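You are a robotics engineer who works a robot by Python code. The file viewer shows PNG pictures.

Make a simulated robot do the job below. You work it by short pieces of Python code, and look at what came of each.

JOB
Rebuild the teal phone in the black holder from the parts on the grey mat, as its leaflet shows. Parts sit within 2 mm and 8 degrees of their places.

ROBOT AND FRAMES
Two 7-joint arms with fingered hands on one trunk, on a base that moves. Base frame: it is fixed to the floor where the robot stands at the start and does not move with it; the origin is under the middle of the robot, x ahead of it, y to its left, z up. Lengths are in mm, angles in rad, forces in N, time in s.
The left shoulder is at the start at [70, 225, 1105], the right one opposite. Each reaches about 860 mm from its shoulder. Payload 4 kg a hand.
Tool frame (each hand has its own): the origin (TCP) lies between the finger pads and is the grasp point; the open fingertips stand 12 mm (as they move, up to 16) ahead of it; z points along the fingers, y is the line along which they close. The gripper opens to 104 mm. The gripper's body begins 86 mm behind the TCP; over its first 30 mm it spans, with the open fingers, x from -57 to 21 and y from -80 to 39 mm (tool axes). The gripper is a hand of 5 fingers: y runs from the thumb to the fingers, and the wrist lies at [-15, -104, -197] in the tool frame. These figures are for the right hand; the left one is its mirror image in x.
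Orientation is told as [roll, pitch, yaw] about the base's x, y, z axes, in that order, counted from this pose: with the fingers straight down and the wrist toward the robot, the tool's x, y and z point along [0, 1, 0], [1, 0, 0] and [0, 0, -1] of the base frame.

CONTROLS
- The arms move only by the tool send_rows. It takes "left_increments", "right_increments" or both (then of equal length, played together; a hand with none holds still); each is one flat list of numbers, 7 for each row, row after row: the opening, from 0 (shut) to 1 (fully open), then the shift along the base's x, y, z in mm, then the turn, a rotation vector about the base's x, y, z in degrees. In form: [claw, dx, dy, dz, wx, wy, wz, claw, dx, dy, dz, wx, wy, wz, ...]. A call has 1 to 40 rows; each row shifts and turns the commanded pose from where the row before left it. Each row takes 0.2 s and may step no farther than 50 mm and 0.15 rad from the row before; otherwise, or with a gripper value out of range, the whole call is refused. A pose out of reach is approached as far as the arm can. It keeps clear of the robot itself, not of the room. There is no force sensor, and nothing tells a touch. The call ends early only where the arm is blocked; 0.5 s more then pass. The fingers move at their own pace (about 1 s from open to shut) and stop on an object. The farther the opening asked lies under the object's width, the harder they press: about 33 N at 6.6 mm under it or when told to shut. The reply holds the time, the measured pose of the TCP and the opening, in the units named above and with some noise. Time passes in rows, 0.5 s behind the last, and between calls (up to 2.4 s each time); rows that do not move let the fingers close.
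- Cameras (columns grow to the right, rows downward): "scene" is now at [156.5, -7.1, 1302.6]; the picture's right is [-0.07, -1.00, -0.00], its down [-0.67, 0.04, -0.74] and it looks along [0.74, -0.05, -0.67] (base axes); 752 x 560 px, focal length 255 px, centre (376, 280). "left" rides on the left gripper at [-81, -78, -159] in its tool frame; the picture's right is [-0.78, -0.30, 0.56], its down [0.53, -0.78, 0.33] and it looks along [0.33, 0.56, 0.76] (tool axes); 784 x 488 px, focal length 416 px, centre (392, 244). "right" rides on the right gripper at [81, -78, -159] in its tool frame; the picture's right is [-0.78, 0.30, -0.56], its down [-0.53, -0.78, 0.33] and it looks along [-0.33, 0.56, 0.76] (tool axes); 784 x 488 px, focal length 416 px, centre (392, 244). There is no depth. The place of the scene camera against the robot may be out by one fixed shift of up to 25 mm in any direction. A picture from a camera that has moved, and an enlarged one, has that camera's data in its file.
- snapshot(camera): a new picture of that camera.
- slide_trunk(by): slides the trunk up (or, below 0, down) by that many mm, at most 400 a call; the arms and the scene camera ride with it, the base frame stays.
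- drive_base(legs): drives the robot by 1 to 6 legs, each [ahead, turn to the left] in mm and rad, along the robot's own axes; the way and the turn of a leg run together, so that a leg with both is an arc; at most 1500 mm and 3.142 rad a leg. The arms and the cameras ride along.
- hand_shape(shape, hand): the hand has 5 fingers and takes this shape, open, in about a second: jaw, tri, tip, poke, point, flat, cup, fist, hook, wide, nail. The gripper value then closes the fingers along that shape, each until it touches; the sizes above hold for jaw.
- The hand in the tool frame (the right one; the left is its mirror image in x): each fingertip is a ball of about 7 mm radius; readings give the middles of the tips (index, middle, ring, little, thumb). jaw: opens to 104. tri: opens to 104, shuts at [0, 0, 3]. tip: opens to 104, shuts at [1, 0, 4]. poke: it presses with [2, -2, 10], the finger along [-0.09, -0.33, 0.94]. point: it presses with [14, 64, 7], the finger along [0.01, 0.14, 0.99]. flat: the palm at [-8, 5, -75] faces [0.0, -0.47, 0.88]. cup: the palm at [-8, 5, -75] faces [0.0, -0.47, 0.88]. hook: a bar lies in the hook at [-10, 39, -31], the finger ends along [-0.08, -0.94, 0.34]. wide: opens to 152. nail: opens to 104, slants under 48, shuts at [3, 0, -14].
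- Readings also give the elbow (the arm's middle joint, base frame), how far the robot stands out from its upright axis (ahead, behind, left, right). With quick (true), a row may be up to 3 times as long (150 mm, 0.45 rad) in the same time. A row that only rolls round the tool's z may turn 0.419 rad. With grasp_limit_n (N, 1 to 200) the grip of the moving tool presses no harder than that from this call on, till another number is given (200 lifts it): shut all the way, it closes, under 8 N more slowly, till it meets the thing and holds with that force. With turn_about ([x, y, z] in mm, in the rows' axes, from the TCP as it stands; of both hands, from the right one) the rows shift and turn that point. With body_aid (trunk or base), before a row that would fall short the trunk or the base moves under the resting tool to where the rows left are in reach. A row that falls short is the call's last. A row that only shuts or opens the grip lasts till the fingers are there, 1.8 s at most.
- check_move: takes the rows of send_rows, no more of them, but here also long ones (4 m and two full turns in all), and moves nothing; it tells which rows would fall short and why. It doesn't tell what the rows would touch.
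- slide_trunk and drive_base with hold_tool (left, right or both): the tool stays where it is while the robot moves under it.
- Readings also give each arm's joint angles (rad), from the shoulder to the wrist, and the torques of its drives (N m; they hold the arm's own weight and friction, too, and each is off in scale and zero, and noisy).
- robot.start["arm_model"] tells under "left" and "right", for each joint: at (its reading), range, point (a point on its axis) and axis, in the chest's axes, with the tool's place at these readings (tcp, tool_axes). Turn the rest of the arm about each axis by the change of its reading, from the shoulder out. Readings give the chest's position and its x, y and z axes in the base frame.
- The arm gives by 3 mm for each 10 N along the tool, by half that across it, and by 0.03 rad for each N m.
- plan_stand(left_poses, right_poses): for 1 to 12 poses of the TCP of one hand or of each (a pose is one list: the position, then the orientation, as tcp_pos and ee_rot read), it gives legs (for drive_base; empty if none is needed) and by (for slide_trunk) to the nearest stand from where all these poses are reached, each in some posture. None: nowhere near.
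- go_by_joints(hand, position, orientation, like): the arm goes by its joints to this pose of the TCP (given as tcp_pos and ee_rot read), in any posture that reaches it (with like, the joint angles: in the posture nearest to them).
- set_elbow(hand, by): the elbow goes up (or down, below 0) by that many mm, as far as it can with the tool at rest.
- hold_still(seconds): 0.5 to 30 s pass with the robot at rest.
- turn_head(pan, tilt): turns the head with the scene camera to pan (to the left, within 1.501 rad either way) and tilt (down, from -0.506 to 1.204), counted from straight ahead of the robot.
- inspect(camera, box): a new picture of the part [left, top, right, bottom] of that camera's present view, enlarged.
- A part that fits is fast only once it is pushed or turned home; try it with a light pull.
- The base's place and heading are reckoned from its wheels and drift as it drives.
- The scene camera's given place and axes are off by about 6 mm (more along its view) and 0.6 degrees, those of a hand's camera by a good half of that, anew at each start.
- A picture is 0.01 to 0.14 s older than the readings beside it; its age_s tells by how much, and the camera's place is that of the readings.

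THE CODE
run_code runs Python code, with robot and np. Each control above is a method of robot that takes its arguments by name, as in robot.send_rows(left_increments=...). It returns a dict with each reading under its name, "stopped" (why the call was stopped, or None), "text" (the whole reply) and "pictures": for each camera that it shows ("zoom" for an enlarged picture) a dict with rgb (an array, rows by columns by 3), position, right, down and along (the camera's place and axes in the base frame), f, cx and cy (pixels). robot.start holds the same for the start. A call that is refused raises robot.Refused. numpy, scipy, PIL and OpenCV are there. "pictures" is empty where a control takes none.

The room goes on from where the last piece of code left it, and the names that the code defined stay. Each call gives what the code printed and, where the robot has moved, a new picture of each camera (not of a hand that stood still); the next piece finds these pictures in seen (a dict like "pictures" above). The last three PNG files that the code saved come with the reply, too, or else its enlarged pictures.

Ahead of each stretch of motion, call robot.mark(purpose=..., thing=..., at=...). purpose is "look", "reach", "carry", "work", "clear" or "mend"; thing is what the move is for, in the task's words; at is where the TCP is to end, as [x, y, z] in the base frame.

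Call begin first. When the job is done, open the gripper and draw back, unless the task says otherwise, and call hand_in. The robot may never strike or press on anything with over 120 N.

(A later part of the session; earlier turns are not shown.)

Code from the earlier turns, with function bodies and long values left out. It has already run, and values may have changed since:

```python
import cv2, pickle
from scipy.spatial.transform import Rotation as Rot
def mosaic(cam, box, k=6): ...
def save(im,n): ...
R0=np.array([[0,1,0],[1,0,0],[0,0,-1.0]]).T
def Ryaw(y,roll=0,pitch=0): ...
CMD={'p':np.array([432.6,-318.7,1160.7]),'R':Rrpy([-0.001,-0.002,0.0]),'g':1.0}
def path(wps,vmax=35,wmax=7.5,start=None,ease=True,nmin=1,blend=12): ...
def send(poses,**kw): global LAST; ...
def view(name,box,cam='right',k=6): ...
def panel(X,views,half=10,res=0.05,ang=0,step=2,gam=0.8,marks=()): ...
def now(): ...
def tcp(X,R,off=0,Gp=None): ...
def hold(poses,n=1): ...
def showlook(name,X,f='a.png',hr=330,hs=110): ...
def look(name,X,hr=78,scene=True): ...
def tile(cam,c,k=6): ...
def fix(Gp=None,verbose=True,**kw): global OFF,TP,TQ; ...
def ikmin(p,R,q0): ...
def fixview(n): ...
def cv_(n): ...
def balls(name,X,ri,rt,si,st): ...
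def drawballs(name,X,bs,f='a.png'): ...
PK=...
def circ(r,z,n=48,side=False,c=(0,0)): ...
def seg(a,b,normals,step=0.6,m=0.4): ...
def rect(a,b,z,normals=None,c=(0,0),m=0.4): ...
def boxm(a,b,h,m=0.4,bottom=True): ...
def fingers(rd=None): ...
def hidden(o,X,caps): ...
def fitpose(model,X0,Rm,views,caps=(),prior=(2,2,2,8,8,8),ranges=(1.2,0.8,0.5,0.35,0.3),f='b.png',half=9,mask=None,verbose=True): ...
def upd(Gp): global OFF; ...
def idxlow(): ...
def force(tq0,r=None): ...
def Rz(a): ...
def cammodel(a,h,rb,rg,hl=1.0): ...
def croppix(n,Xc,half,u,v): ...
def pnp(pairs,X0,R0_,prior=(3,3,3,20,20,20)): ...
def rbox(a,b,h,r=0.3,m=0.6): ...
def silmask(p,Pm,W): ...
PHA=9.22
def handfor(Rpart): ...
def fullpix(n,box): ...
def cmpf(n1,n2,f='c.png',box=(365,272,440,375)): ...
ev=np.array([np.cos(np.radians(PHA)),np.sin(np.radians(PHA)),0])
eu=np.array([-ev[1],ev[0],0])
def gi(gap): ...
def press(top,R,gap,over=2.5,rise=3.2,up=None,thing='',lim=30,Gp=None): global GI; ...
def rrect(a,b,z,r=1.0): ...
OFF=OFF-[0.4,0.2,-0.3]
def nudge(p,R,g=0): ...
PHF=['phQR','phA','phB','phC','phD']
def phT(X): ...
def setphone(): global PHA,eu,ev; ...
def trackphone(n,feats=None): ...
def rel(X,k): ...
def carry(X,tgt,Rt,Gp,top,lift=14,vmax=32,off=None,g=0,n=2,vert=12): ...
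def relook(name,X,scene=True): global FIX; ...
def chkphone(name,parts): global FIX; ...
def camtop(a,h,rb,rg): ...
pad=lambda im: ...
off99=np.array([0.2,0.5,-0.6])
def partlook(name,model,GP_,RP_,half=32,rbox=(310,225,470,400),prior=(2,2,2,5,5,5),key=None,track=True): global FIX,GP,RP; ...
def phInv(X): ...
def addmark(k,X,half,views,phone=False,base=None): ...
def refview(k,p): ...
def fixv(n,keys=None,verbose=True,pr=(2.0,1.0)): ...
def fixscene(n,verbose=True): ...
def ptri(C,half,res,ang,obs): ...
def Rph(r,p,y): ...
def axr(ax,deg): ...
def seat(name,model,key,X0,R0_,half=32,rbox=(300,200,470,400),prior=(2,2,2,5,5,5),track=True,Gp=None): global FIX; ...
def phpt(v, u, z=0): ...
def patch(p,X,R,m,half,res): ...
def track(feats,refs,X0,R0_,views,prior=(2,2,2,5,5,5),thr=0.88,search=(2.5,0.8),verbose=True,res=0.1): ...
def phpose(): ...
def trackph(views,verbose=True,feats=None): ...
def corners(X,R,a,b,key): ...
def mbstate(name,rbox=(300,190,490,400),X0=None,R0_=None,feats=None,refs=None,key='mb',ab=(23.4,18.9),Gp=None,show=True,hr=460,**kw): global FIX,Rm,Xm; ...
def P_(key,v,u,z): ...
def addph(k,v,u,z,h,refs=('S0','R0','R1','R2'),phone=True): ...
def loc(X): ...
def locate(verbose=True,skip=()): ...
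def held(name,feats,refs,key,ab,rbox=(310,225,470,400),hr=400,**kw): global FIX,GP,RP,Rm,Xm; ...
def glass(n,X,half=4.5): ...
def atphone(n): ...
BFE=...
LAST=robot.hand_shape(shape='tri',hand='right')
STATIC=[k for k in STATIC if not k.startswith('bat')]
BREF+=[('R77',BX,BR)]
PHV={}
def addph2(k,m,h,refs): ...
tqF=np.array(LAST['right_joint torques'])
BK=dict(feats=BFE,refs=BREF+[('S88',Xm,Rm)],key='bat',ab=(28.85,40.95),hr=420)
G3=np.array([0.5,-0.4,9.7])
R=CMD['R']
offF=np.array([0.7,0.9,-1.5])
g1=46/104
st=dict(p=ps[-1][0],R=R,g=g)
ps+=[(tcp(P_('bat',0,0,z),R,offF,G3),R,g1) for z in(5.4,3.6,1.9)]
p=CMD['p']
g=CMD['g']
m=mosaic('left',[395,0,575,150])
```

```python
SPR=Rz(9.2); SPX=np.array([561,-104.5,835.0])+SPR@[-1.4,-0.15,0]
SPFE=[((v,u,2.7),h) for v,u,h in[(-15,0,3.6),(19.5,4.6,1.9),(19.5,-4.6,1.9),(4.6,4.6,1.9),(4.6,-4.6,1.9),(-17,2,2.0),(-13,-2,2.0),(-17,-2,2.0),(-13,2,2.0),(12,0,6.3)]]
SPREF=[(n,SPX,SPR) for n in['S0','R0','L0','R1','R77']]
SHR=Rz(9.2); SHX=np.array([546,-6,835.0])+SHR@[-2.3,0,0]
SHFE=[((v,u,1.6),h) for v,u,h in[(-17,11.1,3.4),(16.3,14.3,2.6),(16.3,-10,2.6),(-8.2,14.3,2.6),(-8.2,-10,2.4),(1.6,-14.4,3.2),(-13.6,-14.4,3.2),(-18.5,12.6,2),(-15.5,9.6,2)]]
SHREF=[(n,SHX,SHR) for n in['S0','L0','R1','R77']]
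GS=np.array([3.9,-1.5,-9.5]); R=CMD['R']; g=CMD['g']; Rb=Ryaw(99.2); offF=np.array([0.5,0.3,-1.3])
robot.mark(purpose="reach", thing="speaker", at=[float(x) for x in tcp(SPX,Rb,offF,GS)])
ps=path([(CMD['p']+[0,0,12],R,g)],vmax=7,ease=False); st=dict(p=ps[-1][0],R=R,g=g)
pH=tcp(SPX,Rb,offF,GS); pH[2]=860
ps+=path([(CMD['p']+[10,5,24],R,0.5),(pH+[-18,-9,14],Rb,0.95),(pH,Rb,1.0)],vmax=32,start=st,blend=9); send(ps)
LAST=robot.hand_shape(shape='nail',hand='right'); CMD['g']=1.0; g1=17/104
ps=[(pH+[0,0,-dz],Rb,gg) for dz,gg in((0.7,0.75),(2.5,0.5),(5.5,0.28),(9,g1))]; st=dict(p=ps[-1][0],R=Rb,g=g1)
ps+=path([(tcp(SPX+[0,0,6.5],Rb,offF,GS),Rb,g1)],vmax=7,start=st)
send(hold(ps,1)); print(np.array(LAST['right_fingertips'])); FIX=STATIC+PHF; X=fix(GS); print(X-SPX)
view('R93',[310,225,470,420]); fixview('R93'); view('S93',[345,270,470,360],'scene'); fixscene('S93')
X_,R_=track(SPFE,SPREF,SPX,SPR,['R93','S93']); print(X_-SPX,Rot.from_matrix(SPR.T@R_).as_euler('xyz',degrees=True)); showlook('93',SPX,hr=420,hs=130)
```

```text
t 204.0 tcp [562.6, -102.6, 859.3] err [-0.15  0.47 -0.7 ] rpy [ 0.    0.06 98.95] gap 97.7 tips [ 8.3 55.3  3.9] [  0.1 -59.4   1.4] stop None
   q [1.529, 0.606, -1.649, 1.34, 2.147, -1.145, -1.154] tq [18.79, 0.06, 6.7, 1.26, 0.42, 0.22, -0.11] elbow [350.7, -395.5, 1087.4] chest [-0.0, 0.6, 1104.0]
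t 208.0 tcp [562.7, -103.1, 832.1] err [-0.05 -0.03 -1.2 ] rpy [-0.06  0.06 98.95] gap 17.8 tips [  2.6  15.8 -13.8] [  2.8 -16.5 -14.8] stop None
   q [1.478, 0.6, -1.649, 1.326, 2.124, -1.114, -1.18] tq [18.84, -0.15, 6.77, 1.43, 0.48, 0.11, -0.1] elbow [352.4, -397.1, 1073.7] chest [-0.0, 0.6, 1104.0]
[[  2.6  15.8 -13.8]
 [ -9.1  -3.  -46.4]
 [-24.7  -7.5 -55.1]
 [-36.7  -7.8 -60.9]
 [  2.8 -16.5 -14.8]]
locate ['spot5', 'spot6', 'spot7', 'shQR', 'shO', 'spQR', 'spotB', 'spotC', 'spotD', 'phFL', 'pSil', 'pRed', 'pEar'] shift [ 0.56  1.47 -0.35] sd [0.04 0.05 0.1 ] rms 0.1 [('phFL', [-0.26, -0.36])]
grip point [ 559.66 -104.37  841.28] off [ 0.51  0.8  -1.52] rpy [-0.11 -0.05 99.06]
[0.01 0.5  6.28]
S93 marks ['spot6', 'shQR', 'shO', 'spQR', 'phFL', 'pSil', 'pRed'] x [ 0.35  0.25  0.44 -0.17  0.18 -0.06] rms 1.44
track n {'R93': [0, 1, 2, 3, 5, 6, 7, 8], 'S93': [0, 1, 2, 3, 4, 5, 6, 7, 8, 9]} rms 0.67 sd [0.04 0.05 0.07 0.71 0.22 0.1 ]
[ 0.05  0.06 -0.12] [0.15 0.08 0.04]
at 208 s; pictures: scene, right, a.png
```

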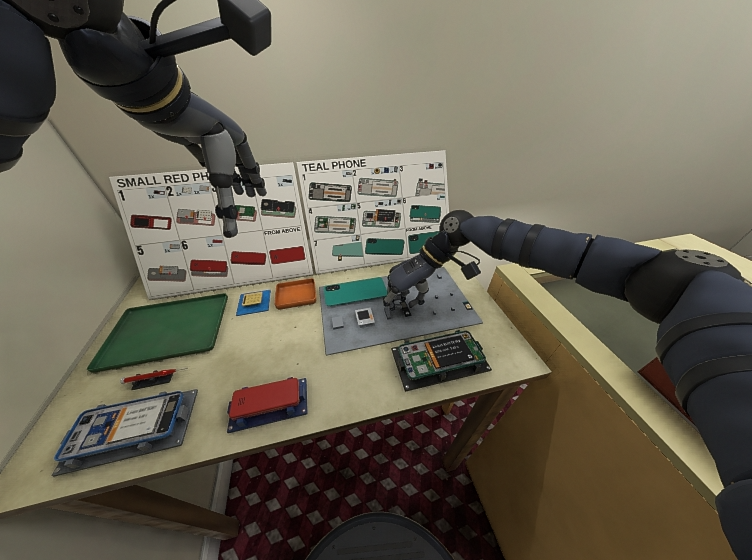

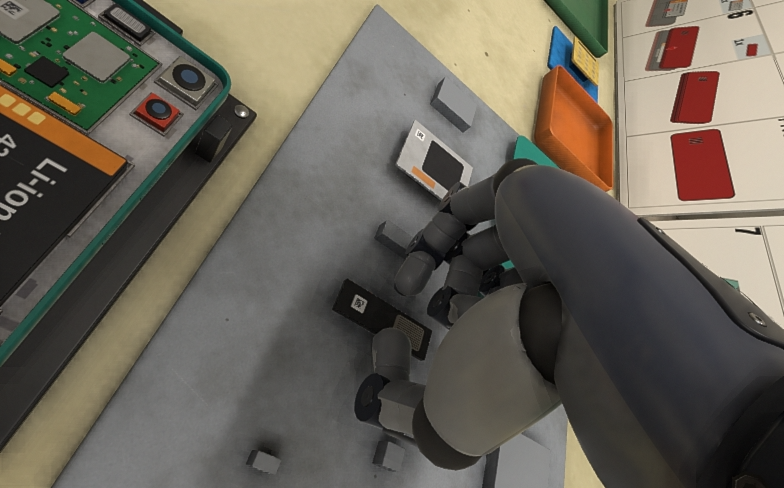

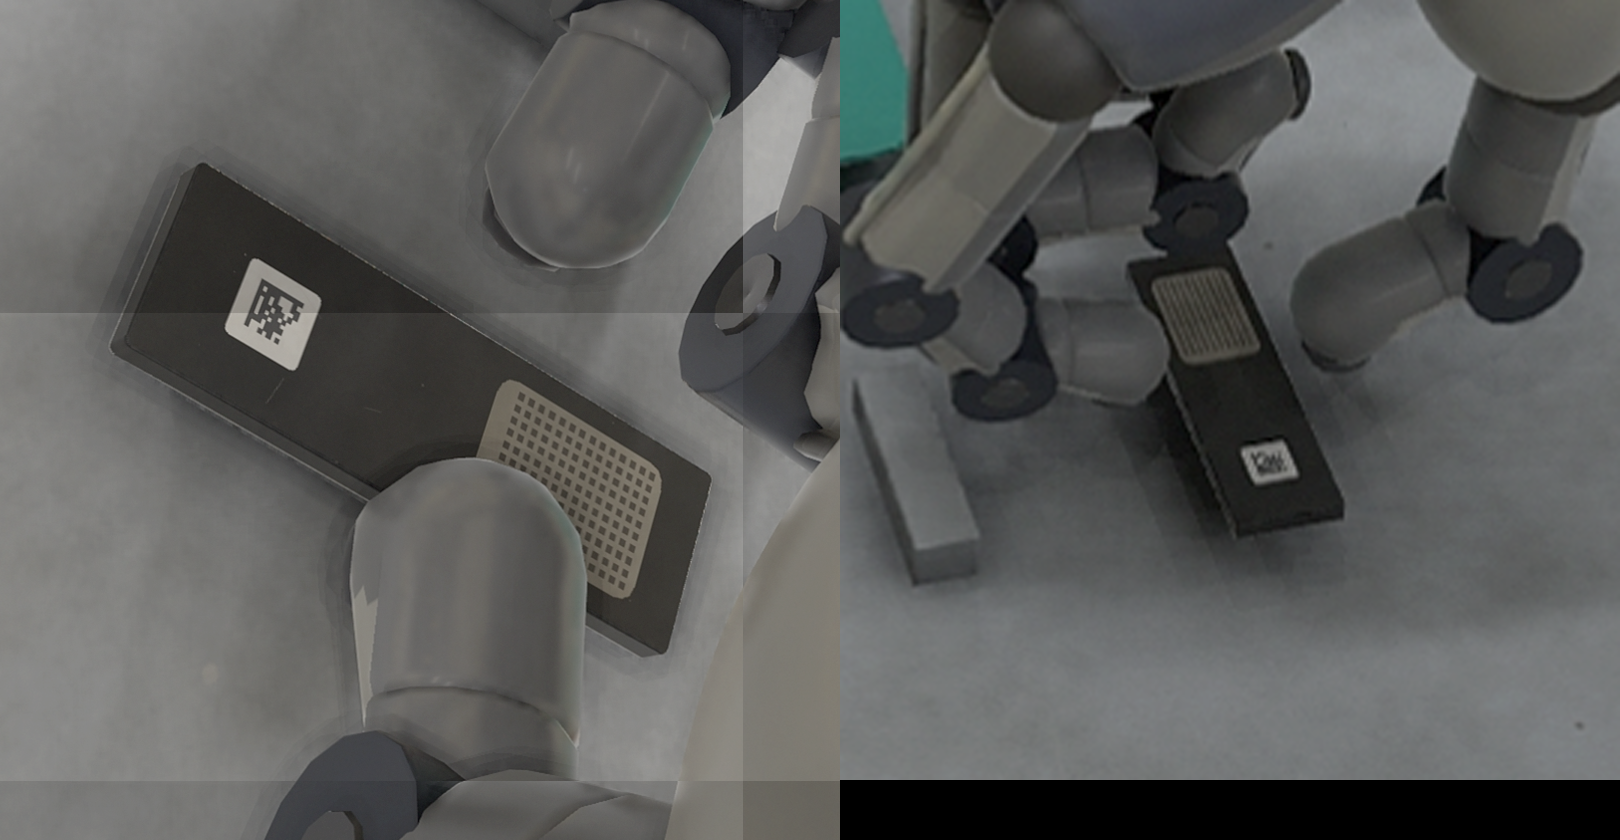

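```python
SPREF+=[('R93',X_,R_)]; SP=np.r_[X_[:2],834.9]; R=CMD['R']; g=CMD['g']; upd(GS)
send(hold(path([(tcp(SP+[0,0,3],R,OFF,GS),R,g),(tcp(SP+[0,0,-0.2],R,OFF,GS),R,g)],vmax=3,blend=1),1))
X=fix(GS); print(X-SP)
if abs(X[2]-SP[2])<0.55:
    STATIC=[k for k in STATIC if k!='spQR']; FIX=STATIC+PHF
    send([(CMD['p'],R,0)]*2,grasp_limit_n=5); X=fix(GS)
    view('R94',[310,225,470,420]); fixview('R94'); view('S94',[345,270,470,360],'scene'); fixscene('S94')
    Xm,Rm=track(SPFE,SPREF,X_,R_,['R94','S94']); print(Xm-SP,Rot.from_matrix(SPR.T@Rm).as_euler('xyz',degrees=True),'in tool',TQ.T@(Xm-TP)); showlook('94',SPX,hr=420,hs=130)
```

```text
t 208.9 tcp [564.2, -103.0, 825.5] err [ 1.41  0.51 -1.22] rpy [-0.17  0.06 98.95] gap 17.6 tips [  2.6  15.8 -13.8] [  3.1 -15.9 -15.2] stop None
   q [1.485, 0.595, -1.684, 1.319, 2.147, -1.093, -1.201] tq [18.93, -0.53, 6.29, 1.1, 0.56, 0.11, -0.13] elbow [353.3, -392.1, 1077.9] chest [0.6, 0.9, 1102.1]
locate ['spot5', 'spot6', 'spot7', 'spQR', 'spotB', 'spotD', 'pSil', 'pRed'] shift [-0.7   1.91  1.07] sd [0.04 0.07 0.15] rms 0.05 []
grip point [ 560.14 -104.51  833.27] off [ 0.96  1.09 -2.95] rpy [-0.19 -0.01 99.09]
[ 0.45  0.3  -1.63]
at 209 s; pictures: scene, right, 2376_zoom.png, 2377_zoom.png, 2378_zoom.png
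```

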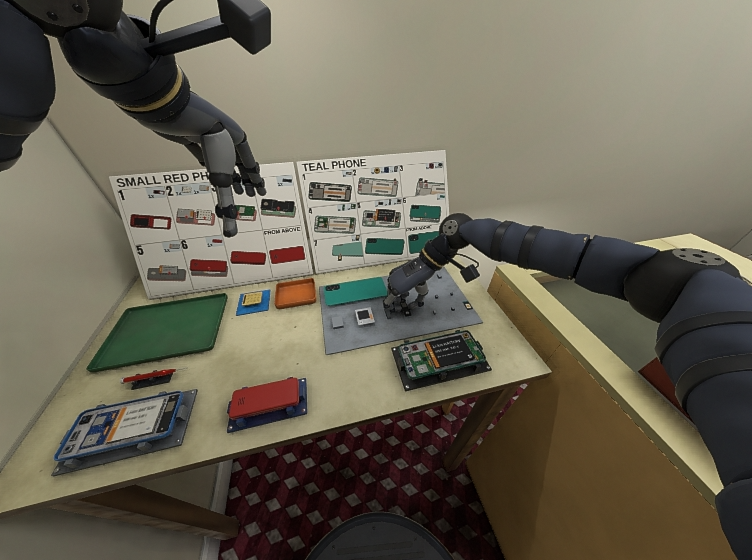

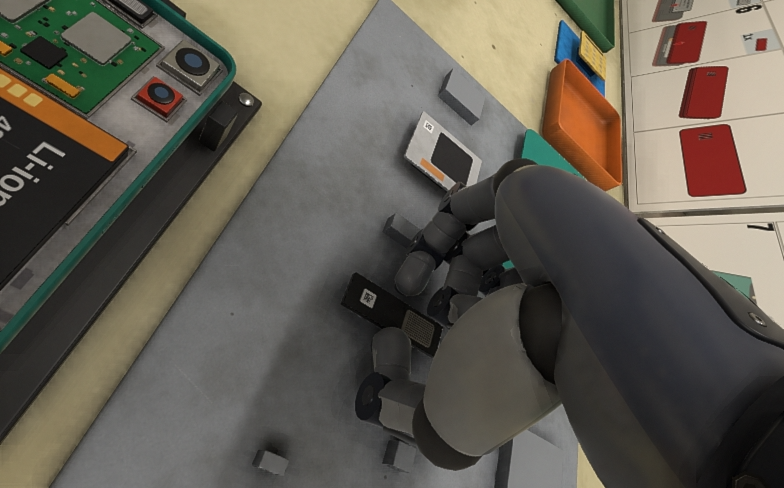

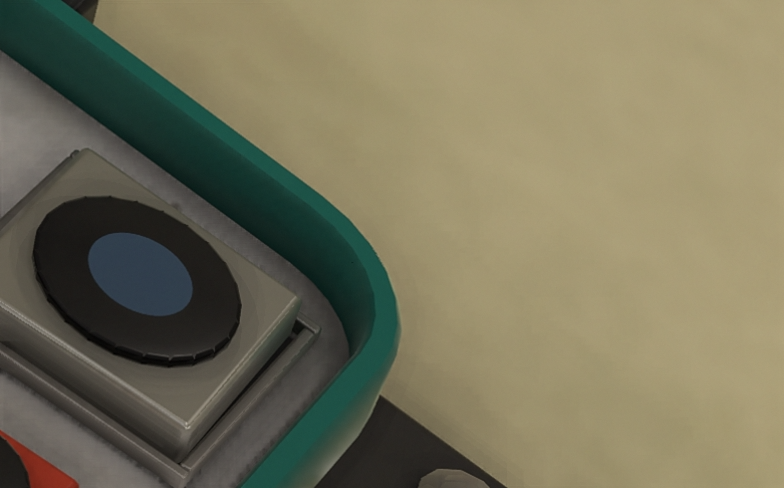

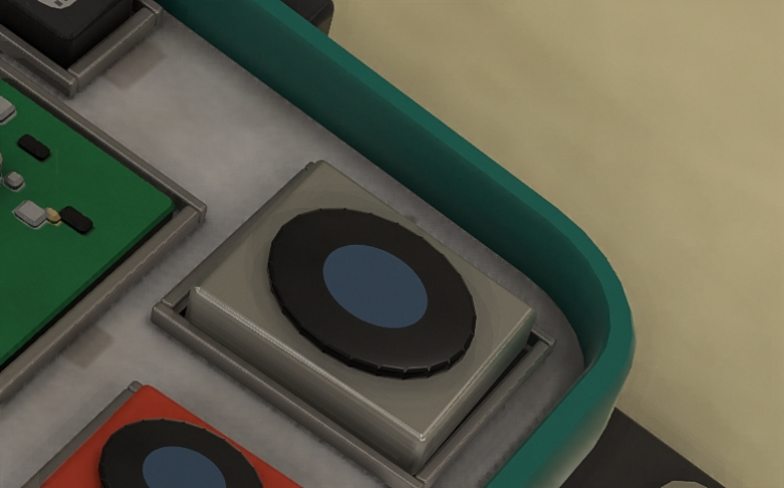

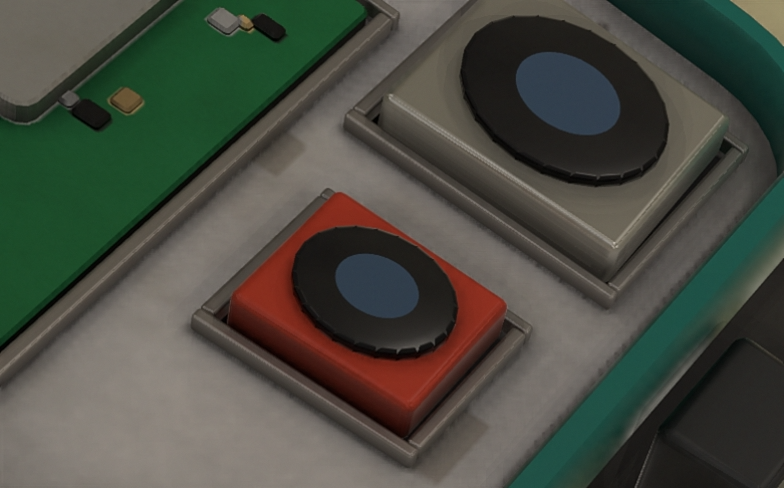

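```python
send([(CMD['p']+[0,0,0.5],R,g)]*2); X=fix(GS); print(X-SP)
view('R94',[310,225,470,420]); fixview('R94'); view('S94',[345,270,470,360],'scene'); fixscene('S94'); showlook('94',SPX,hr=420,hs=130)
```

```text
t 209.6 tcp [562.9, -102.0, 824.6] err [ 0.11  1.51 -2.62] rpy [-0.11  0.06 98.95] gap 17.6 tips [  2.6  15.8 -13.8] [  3.1 -15.9 -15.2] stop None
   q [1.487, 0.597, -1.682, 1.323, 2.145, -1.093, -1.197] tq [18.81, -0.59, 6.84, 0.87, 0.58, -0.01, -0.17] elbow [352.4, -395.2, 1074.2] chest [0.5, 0.9, 1102.2]
locate ['spot5', 'spot6', 'spot7', 'shQR', 'shO', 'spQR', 'spotB', 'spotD', 'phFL', 'pSil', 'pRed', 'pEar'] shift [-0.06  1.16 -0.94] sd [0.04 0.05 0.11] rms 0.1 [('phFL', [-0.22, -0.36])]
grip point [ 559.39 -104.47  834.4 ] off [ 0.21  1.14 -2.31] rpy [-0.14 -0.02 99.03]
[-0.3   0.35 -0.5 ]
S94 marks ['spot6', 'shQR', 'shO', 'spQR', 'phFL', 'pSil', 'pRed'] x [ 0.29  0.33  0.46 -0.23  0.2  -0.09] rms 1.61
at 210 s; pictures: scene, a.png
```

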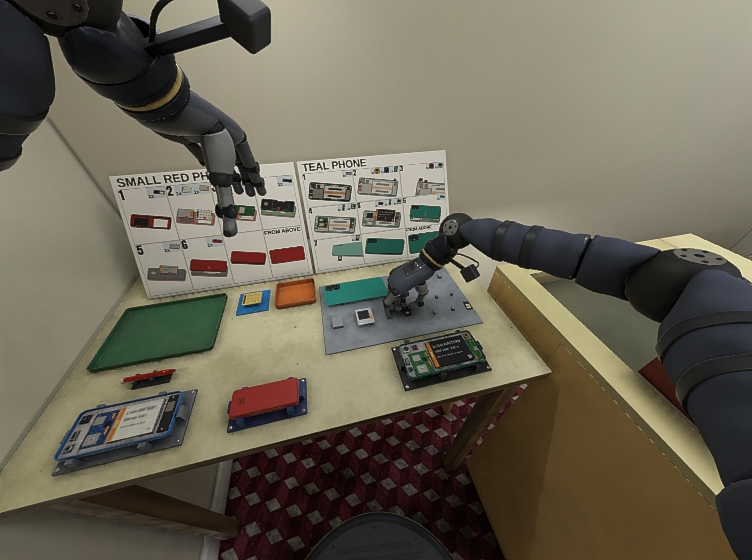

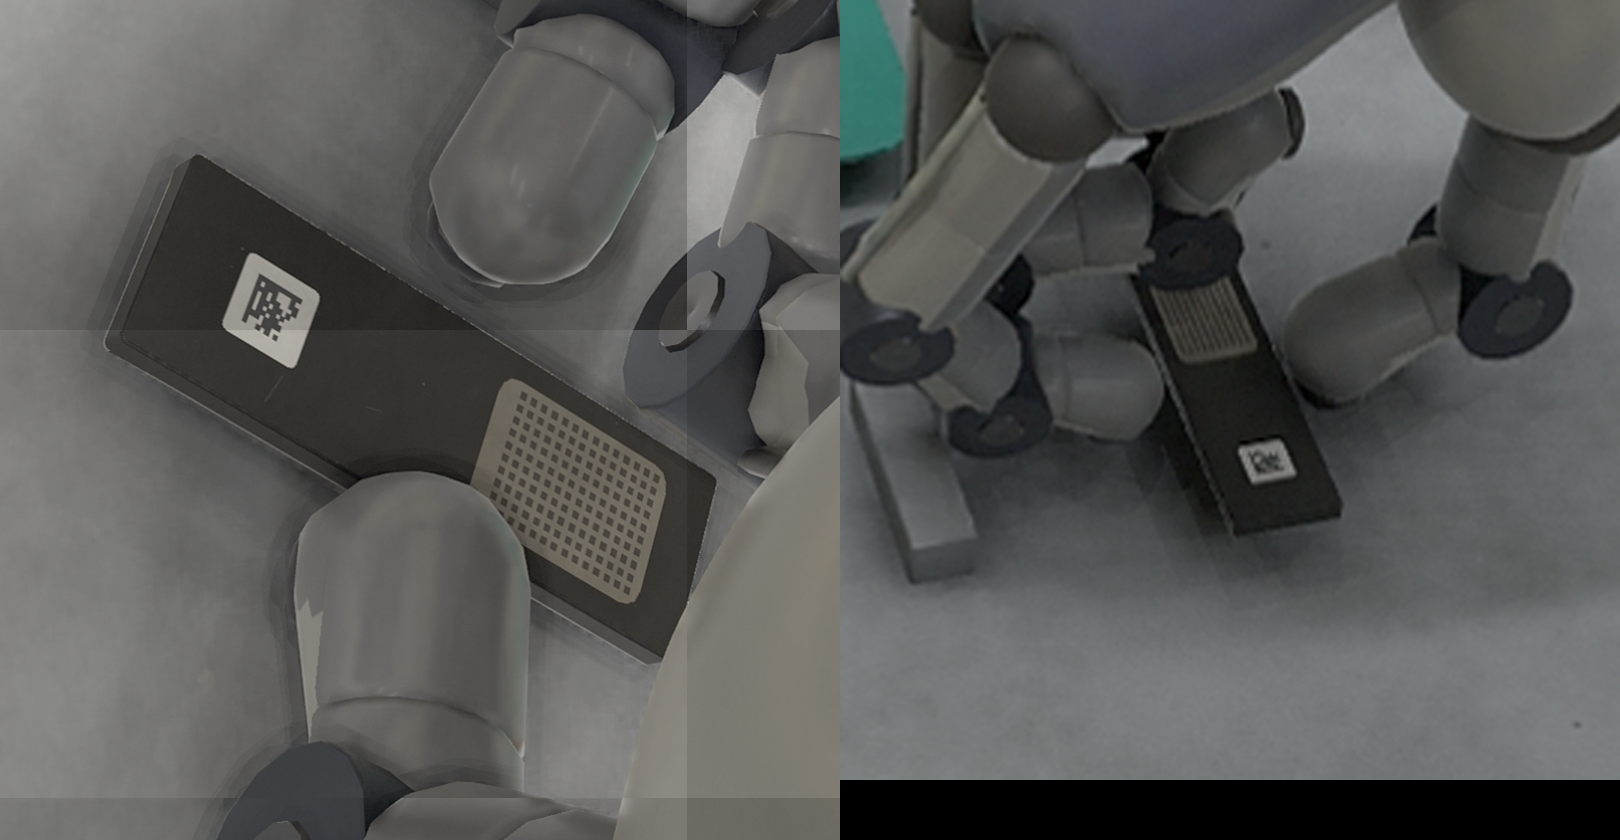

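```python
FIX=STATIC; view('S94p',[345,280,510,400],'scene'); fixscene('S94p'); trackph(['S94p']); PHV['S94p']=phpose()
Xb_,Rb_=track(BFE,BREF,PK['bat'],Rz(PHA),['S94p'],prior=(1,1,0.01,.01,.01,1)); print('battery',rel(Xb_,'bat'),Rot.from_matrix(Rz(PHA).T@Rb_).as_euler('xyz',degrees=True))
STATIC=[k for k in STATIC if k!='spQR']; FIX=STATIC+PHF
p=CMD['p']+[0,0,0.3]; send([(p,R,0)]*2,grasp_limit_n=5); X=fix(GS)
view('R95',[310,225,470,420]); fixview('R95'); view('S95',[345,270,470,360],'scene'); fixv('S95',STATIC,pr=(1,0.7))
Xm,Rm=track(SPFE,SPREF,X_,R_,['R95','S95']); print(Xm-SP,Rot.from_matrix(SPR.T@Rm).as_euler('xyz',degrees=True),'in tool',TQ.T@(Xm-TP))
GP=TQ.T@(Xm-TP); RP=TQ.T@Rm
if 7<LAST['right_finger_gap']<14 and GP[2]<-8.5:
    robot.mark(purpose="carry", thing="speaker", at=[float(x) for x in tcp(PK['sub']+[0,0,5.5],Ryaw(96),off99,GP)])
    send(path([(CMD['p']+[0,0,11],R,0)],vmax=6)); X=fix(GP)
    view('R96',[310,225,470,420]); fixview('R96'); view('S96',[345,270,470,360],'scene'); fixv('S96',STATIC,pr=(1,0.7))
    Xm,Rm=track(SPFE,SPREF,X,TQ@RP,['R96','S96']); print(Xm-SP,Rot.from_matrix(SPR.T@Rm).as_euler('xyz',degrees=True),'in tool',TQ.T@(Xm-TP)); showlook('96',Xm,hr=420,hs=130)
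else: showlook('95',Xm,hr=420,hs=130)
```

```text
S94p marks ['spot6', 'spot8', 'spot9', 'sim', 'shQR', 'shO', 'spQR', 'post1', 'post2', 'scrNR'] x [-0.09 -0.12  0.32  0.07 -0.07 -0.18] rms 0.63
track n {'S94p': [21, 22, 23, 24, 25, 26, 27, 28, 29, 30]} rms 0.48 sd [0.05 0.04 0.   0.   0.   0.04]
phone [-0.    0.29] 0.5
track n {'S94p': [0, 1, 2, 3, 4, 5, 6, 7, 8, 9, 10, 11, 12, 13, 14]} rms 0.18 sd [0.03 0.03 0.01 0.01 0.01 0.06]
battery [-0.12 -0.44  0.  ] [0.   0.   0.04]
t 210.9 tcp [563.3, -104.2, 826.2] err [ 0.51 -0.69 -1.32] rpy [-0.11  0.06 98.95] gap 10.6 tips [  4.7  12.3 -13.9] [  3.1 -14.1 -15.4] stop None
   q [1.489, 0.597, -1.682, 1.323, 2.147, -1.094, -1.196] tq [18.47, -0.17, 6.41, 1.13, 0.5, 0.13, -0.08] elbow [352.4, -395.2, 1074.2] chest [0.6, 0.9, 1102.2]
locate ['spot5', 'spot6', 'spot7', 'shQR', 'shO', 'spotB', 'spotD', 'phFL', 'pSil', 'pRed', 'pEar'] shift [ 0.24  0.66 -0.27] sd [0.04 0.06 0.14] rms 0.08 []
grip point [ 559.67 -104.24  835.07] off [ 0.49  1.37 -1.95] rpy [-0.13 -0.05 99.07]
S95 marks ['spot6', 'shQR', 'shO'] x [-0.01 -0.    0.37 -0.06  0.01  0.05] rms 0.32
track n {'R95': [0, 1, 2, 3, 5, 6, 7, 8], 'S95': [0, 1, 2, 4, 5, 6, 7, 8]} rms 0.33 sd [0.04 0.05 0.06 0.64 0.18 0.09]
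[-0.36  0.71  0.07] [1.74 0.02 0.4 ] in tool [ 4.21 -1.31 -9.4 ]
t 211.9 tcp [563.0, -102.8, 836.1] err [ 0.21  0.71 -2.42] rpy [-0.11  0.06 98.95] gap 10.6 tips [  4.7  12.3 -13.9] [  3.1 -14.1 -15.4] stop None
   q [1.503, 0.6, -1.674, 1.33, 2.147, -1.108, -1.183] tq [19.18, -0.12, 6.91, 1.04, 0.49, 0.04, -0.09] elbow [353.3, -395.0, 1079.0] chest [0.6, 0.9, 1102.2]
locate ['spot5', 'spot6', 'spot7', 'shQR', 'shO', 'spotB', 'spotC', 'spotD', 'phFL', 'pSil', 'pRed', 'pEar'] shift [-0.71  0.97 -0.25] sd [0.05 0.06 0.13] rms 0.1 [('phFL', [-0.25, -0.35])]
grip point [ 559.56 -103.99  845.41] off [ 0.72  1.48 -2.51] rpy [-0.15 -0.06 99.08]
S96 marks ['spot6', 'shQR', 'shO'] x [ 0.04  0.05  0.37 -0.01 -0.02  0.09] rms 0.26
track n {'R96': [0, 1, 2, 3, 5, 6, 7, 8], 'S96': [0, 1, 2, 4, 5, 6, 7, 8]} rms 0.54 sd [0.04 0.05 0.07 0.79 0.25 0.1 ]
[ 0.04  0.87 10.3 ] [ 1.85 -2.26  1.01] in tool [ 4.03 -1.29 -9.2 ]
at 212 s; pictures: scene, right, a.png
```

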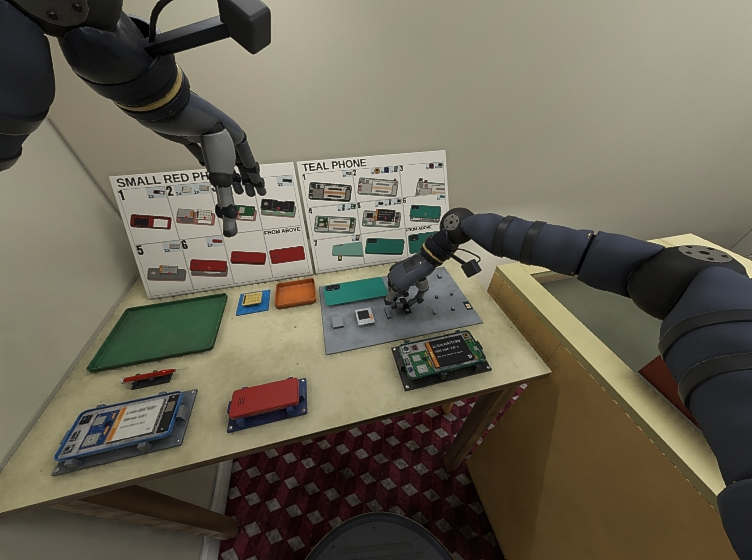

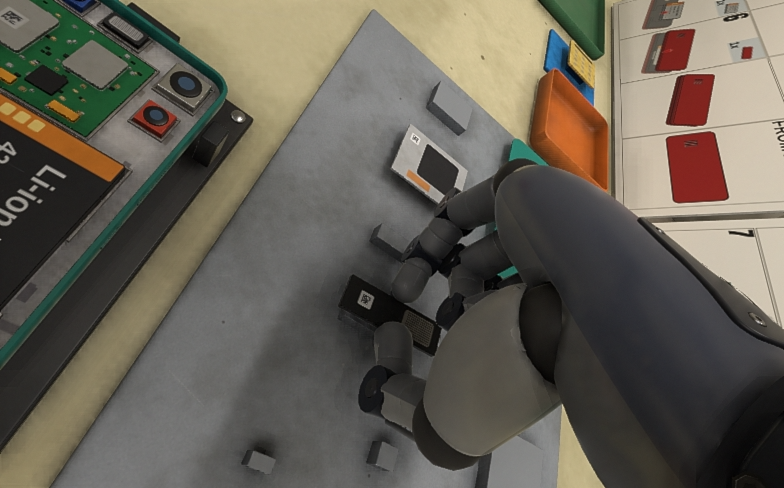

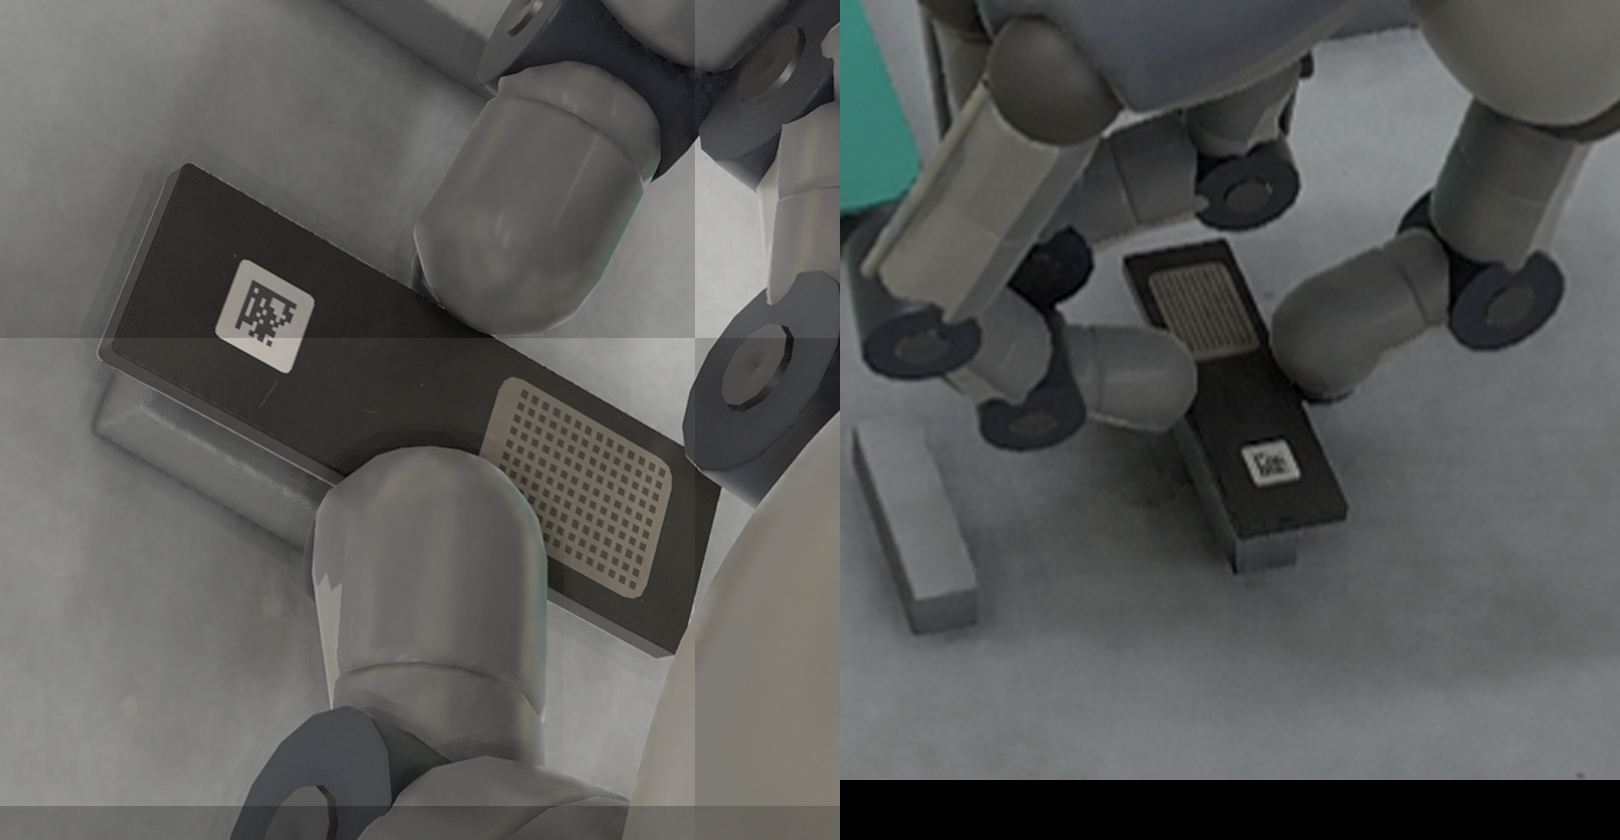

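```python
GP=TQ.T@(Xm-TP); RP=TQ.T@Rm; X=upd(GP); Rt=handfor(Rph(0,0,-1.3)); print(np.degrees(Rot.from_matrix(Rt@R0.T).as_euler('xyz')))
for k in['pSubO','pSubC']: PHF.remove(k)
FIX=STATIC+PHF
carry(X,P_('sub',0.2,0.4,11),Rt,GP,top=868,lift=5,vmax=26,off=np.array([0.9,0.6,-1.9]),vert=3)
held('97',SPFE,SPREF,'sub',(24.3,7.4))
```

```text
[ 2.23  1.89 97.42]
t 215.0 tcp [432.6, -223.7, 847.2] err [-0.71 -0.63 -1.66] rpy [ 2.12  1.78 97.57] gap 10.5 tips [  4.7  12.3 -13.9] [  3.1 -14.1 -15.4] stop None
   q [1.499, 1.119, -1.672, 1.868, 2.059, -1.126, -1.105] tq [12.38, -0.05, 6.32, 1.3, 0.41, 0.14, -0.2] elbow [233.1, -513.5, 1094.1] chest [0.4, -0.1, 1107.5]
phone [-0.05  0.28] 0.49
locate ['spot5', 'spot7', 'spot8', 'spot9', 'shQR', 'covL', 'covR', 'spotA', 'spotB', 'spotC', 'spotD', 'scrNL', 'post1', 'scrNR', 'phNL', 'phFL', 'pSil', 'pRed', 'pBlu', 'pEar', 'pMbQ'] shift [ 0.37 -0.4  -0.36] sd [0.04 0.05 0.07] rms 0.09 [('scrNL', [0.26, -0.36])]
grip point [ 430.15 -223.18  855.5 ] off [ 0.35  1.33 -2.74] rpy [ 2.15  1.77 97.61]
track n {'R97': [0, 1, 2, 3, 5, 6, 7, 8], 'S97': [0, 2, 4, 5, 6, 7, 8]} rms 0.37 sd [0.03 0.04 0.06 0.72 0.19 0.09]
in tool [ 3.99 -1.36 -9.2 ] rel [-0.12  1.14 10.17] rpy [-0.31 -0.91 -0.82]
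NL NR FR FL
 [[-24.31   8.88   9.74]
 [-24.52  -5.92   9.82]
 [ 24.07  -6.61  10.59]
 [ 24.28   8.19  10.51]]
at 215 s; pictures: scene, right, a.png
```

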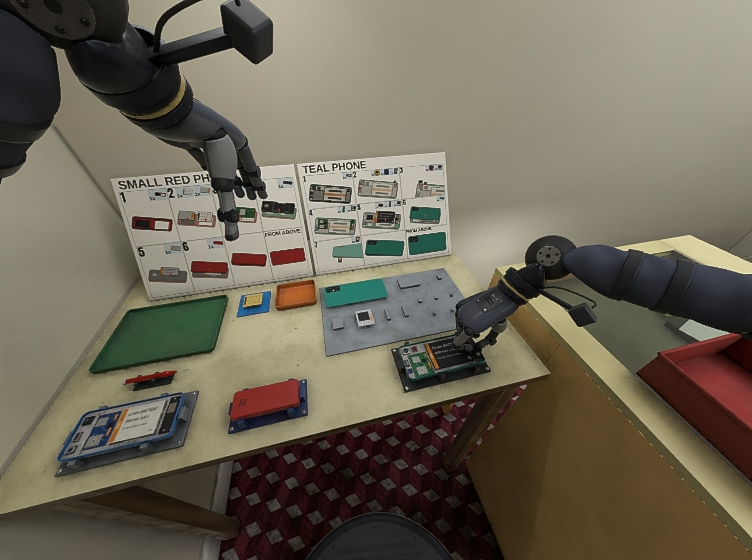

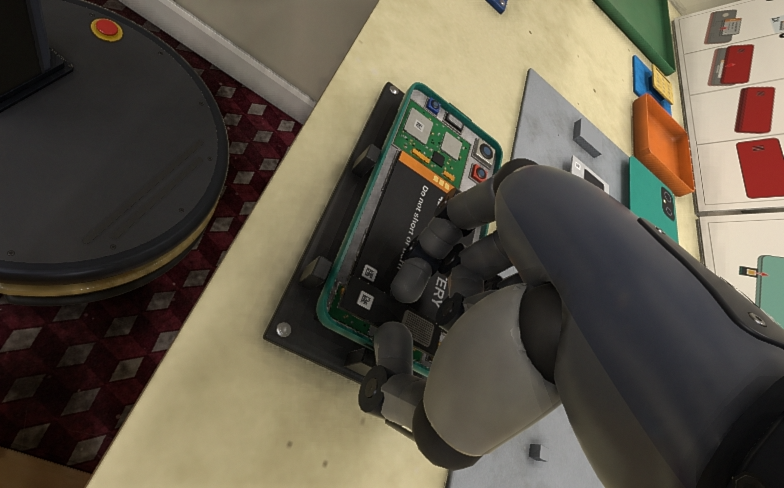

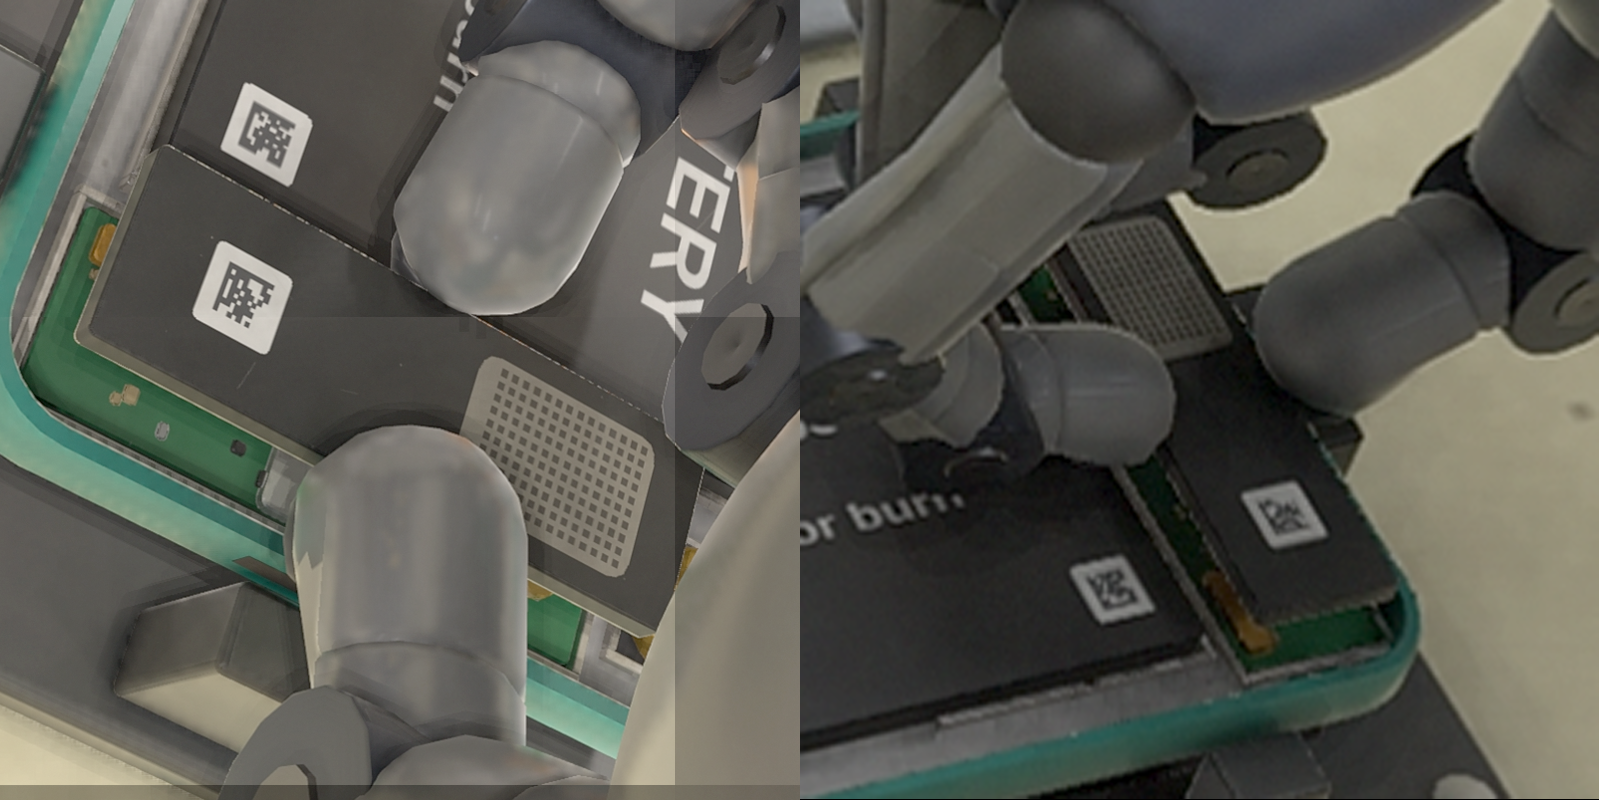

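```python
X=upd(GP); Rt=handfor(Rph(-0.3,-0.5,-1.2)); tg=P_('sub',0.15,0.4,5.5)
send(hold(path([(tcp(tg+[0,0,2],Rt,OFF,GP),Rt,0),(tcp(tg,Rt,OFF,GP),Rt,0)],vmax=3,wmax=1.5,blend=1),1),grasp_limit_n=2.5)
held('98',SPFE,SPREF,'sub',(24.3,7.4))
```

```text
t 216.3 tcp [433.1, -223.1, 842.2] err [-0.54  0.69 -1.97] rpy [ 2.52  1.72 97.12] gap 9.9 tips [  3.1  12.4 -14.9] [  3.1 -14.1 -15.4] stop None
   q [1.548, 1.114, -1.737, 1.861, 2.086, -1.107, -1.112] tq [12.3, -0.41, 6.6, 1.31, 0.45, 0.13, -0.1] elbow [233.5, -514.3, 1100.5] chest [-0.3, -0.2, 1103.8]
phone [-0.05  0.29] 0.46
locate ['spot5', 'spot7', 'spot8', 'spot9', 'shQR', 'covL', 'covR', 'spotA', 'spotB', 'spotC', 'spotD', 'scrNL', 'post1', 'scrNR', 'phNL', 'phFL', 'pSil', 'pRed', 'pBlu', 'pEar', 'pMbQ'] shift [0.34 0.57 0.93] sd [0.04 0.05 0.07] rms 0.08 [('scrNL', [0.17, -0.31])]
grip point [ 430.75 -223.41  851.18] off [ 0.51  1.86 -2.4 ] rpy [ 2.63  1.67 97.14]
track n {'R98': [0, 1, 2, 3, 5, 6, 7, 8], 'S98': [0, 4, 5, 6, 7, 8]} rms 0.36 sd [0.03 0.05 0.06 0.76 0.22 0.11]
in tool [ 4.07 -1.45 -8.91] rel [0.31 0.79 5.56] rpy [-0.06 -1.49 -4.25]
NL NR FR FL
 [[-23.36   9.96   4.92]
 [-24.46  -4.79   4.94]
 [ 23.99  -8.39   6.2 ]
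 [ 25.09   6.37   6.18]]
at 216 s; pictures: scene, right, a.png
```

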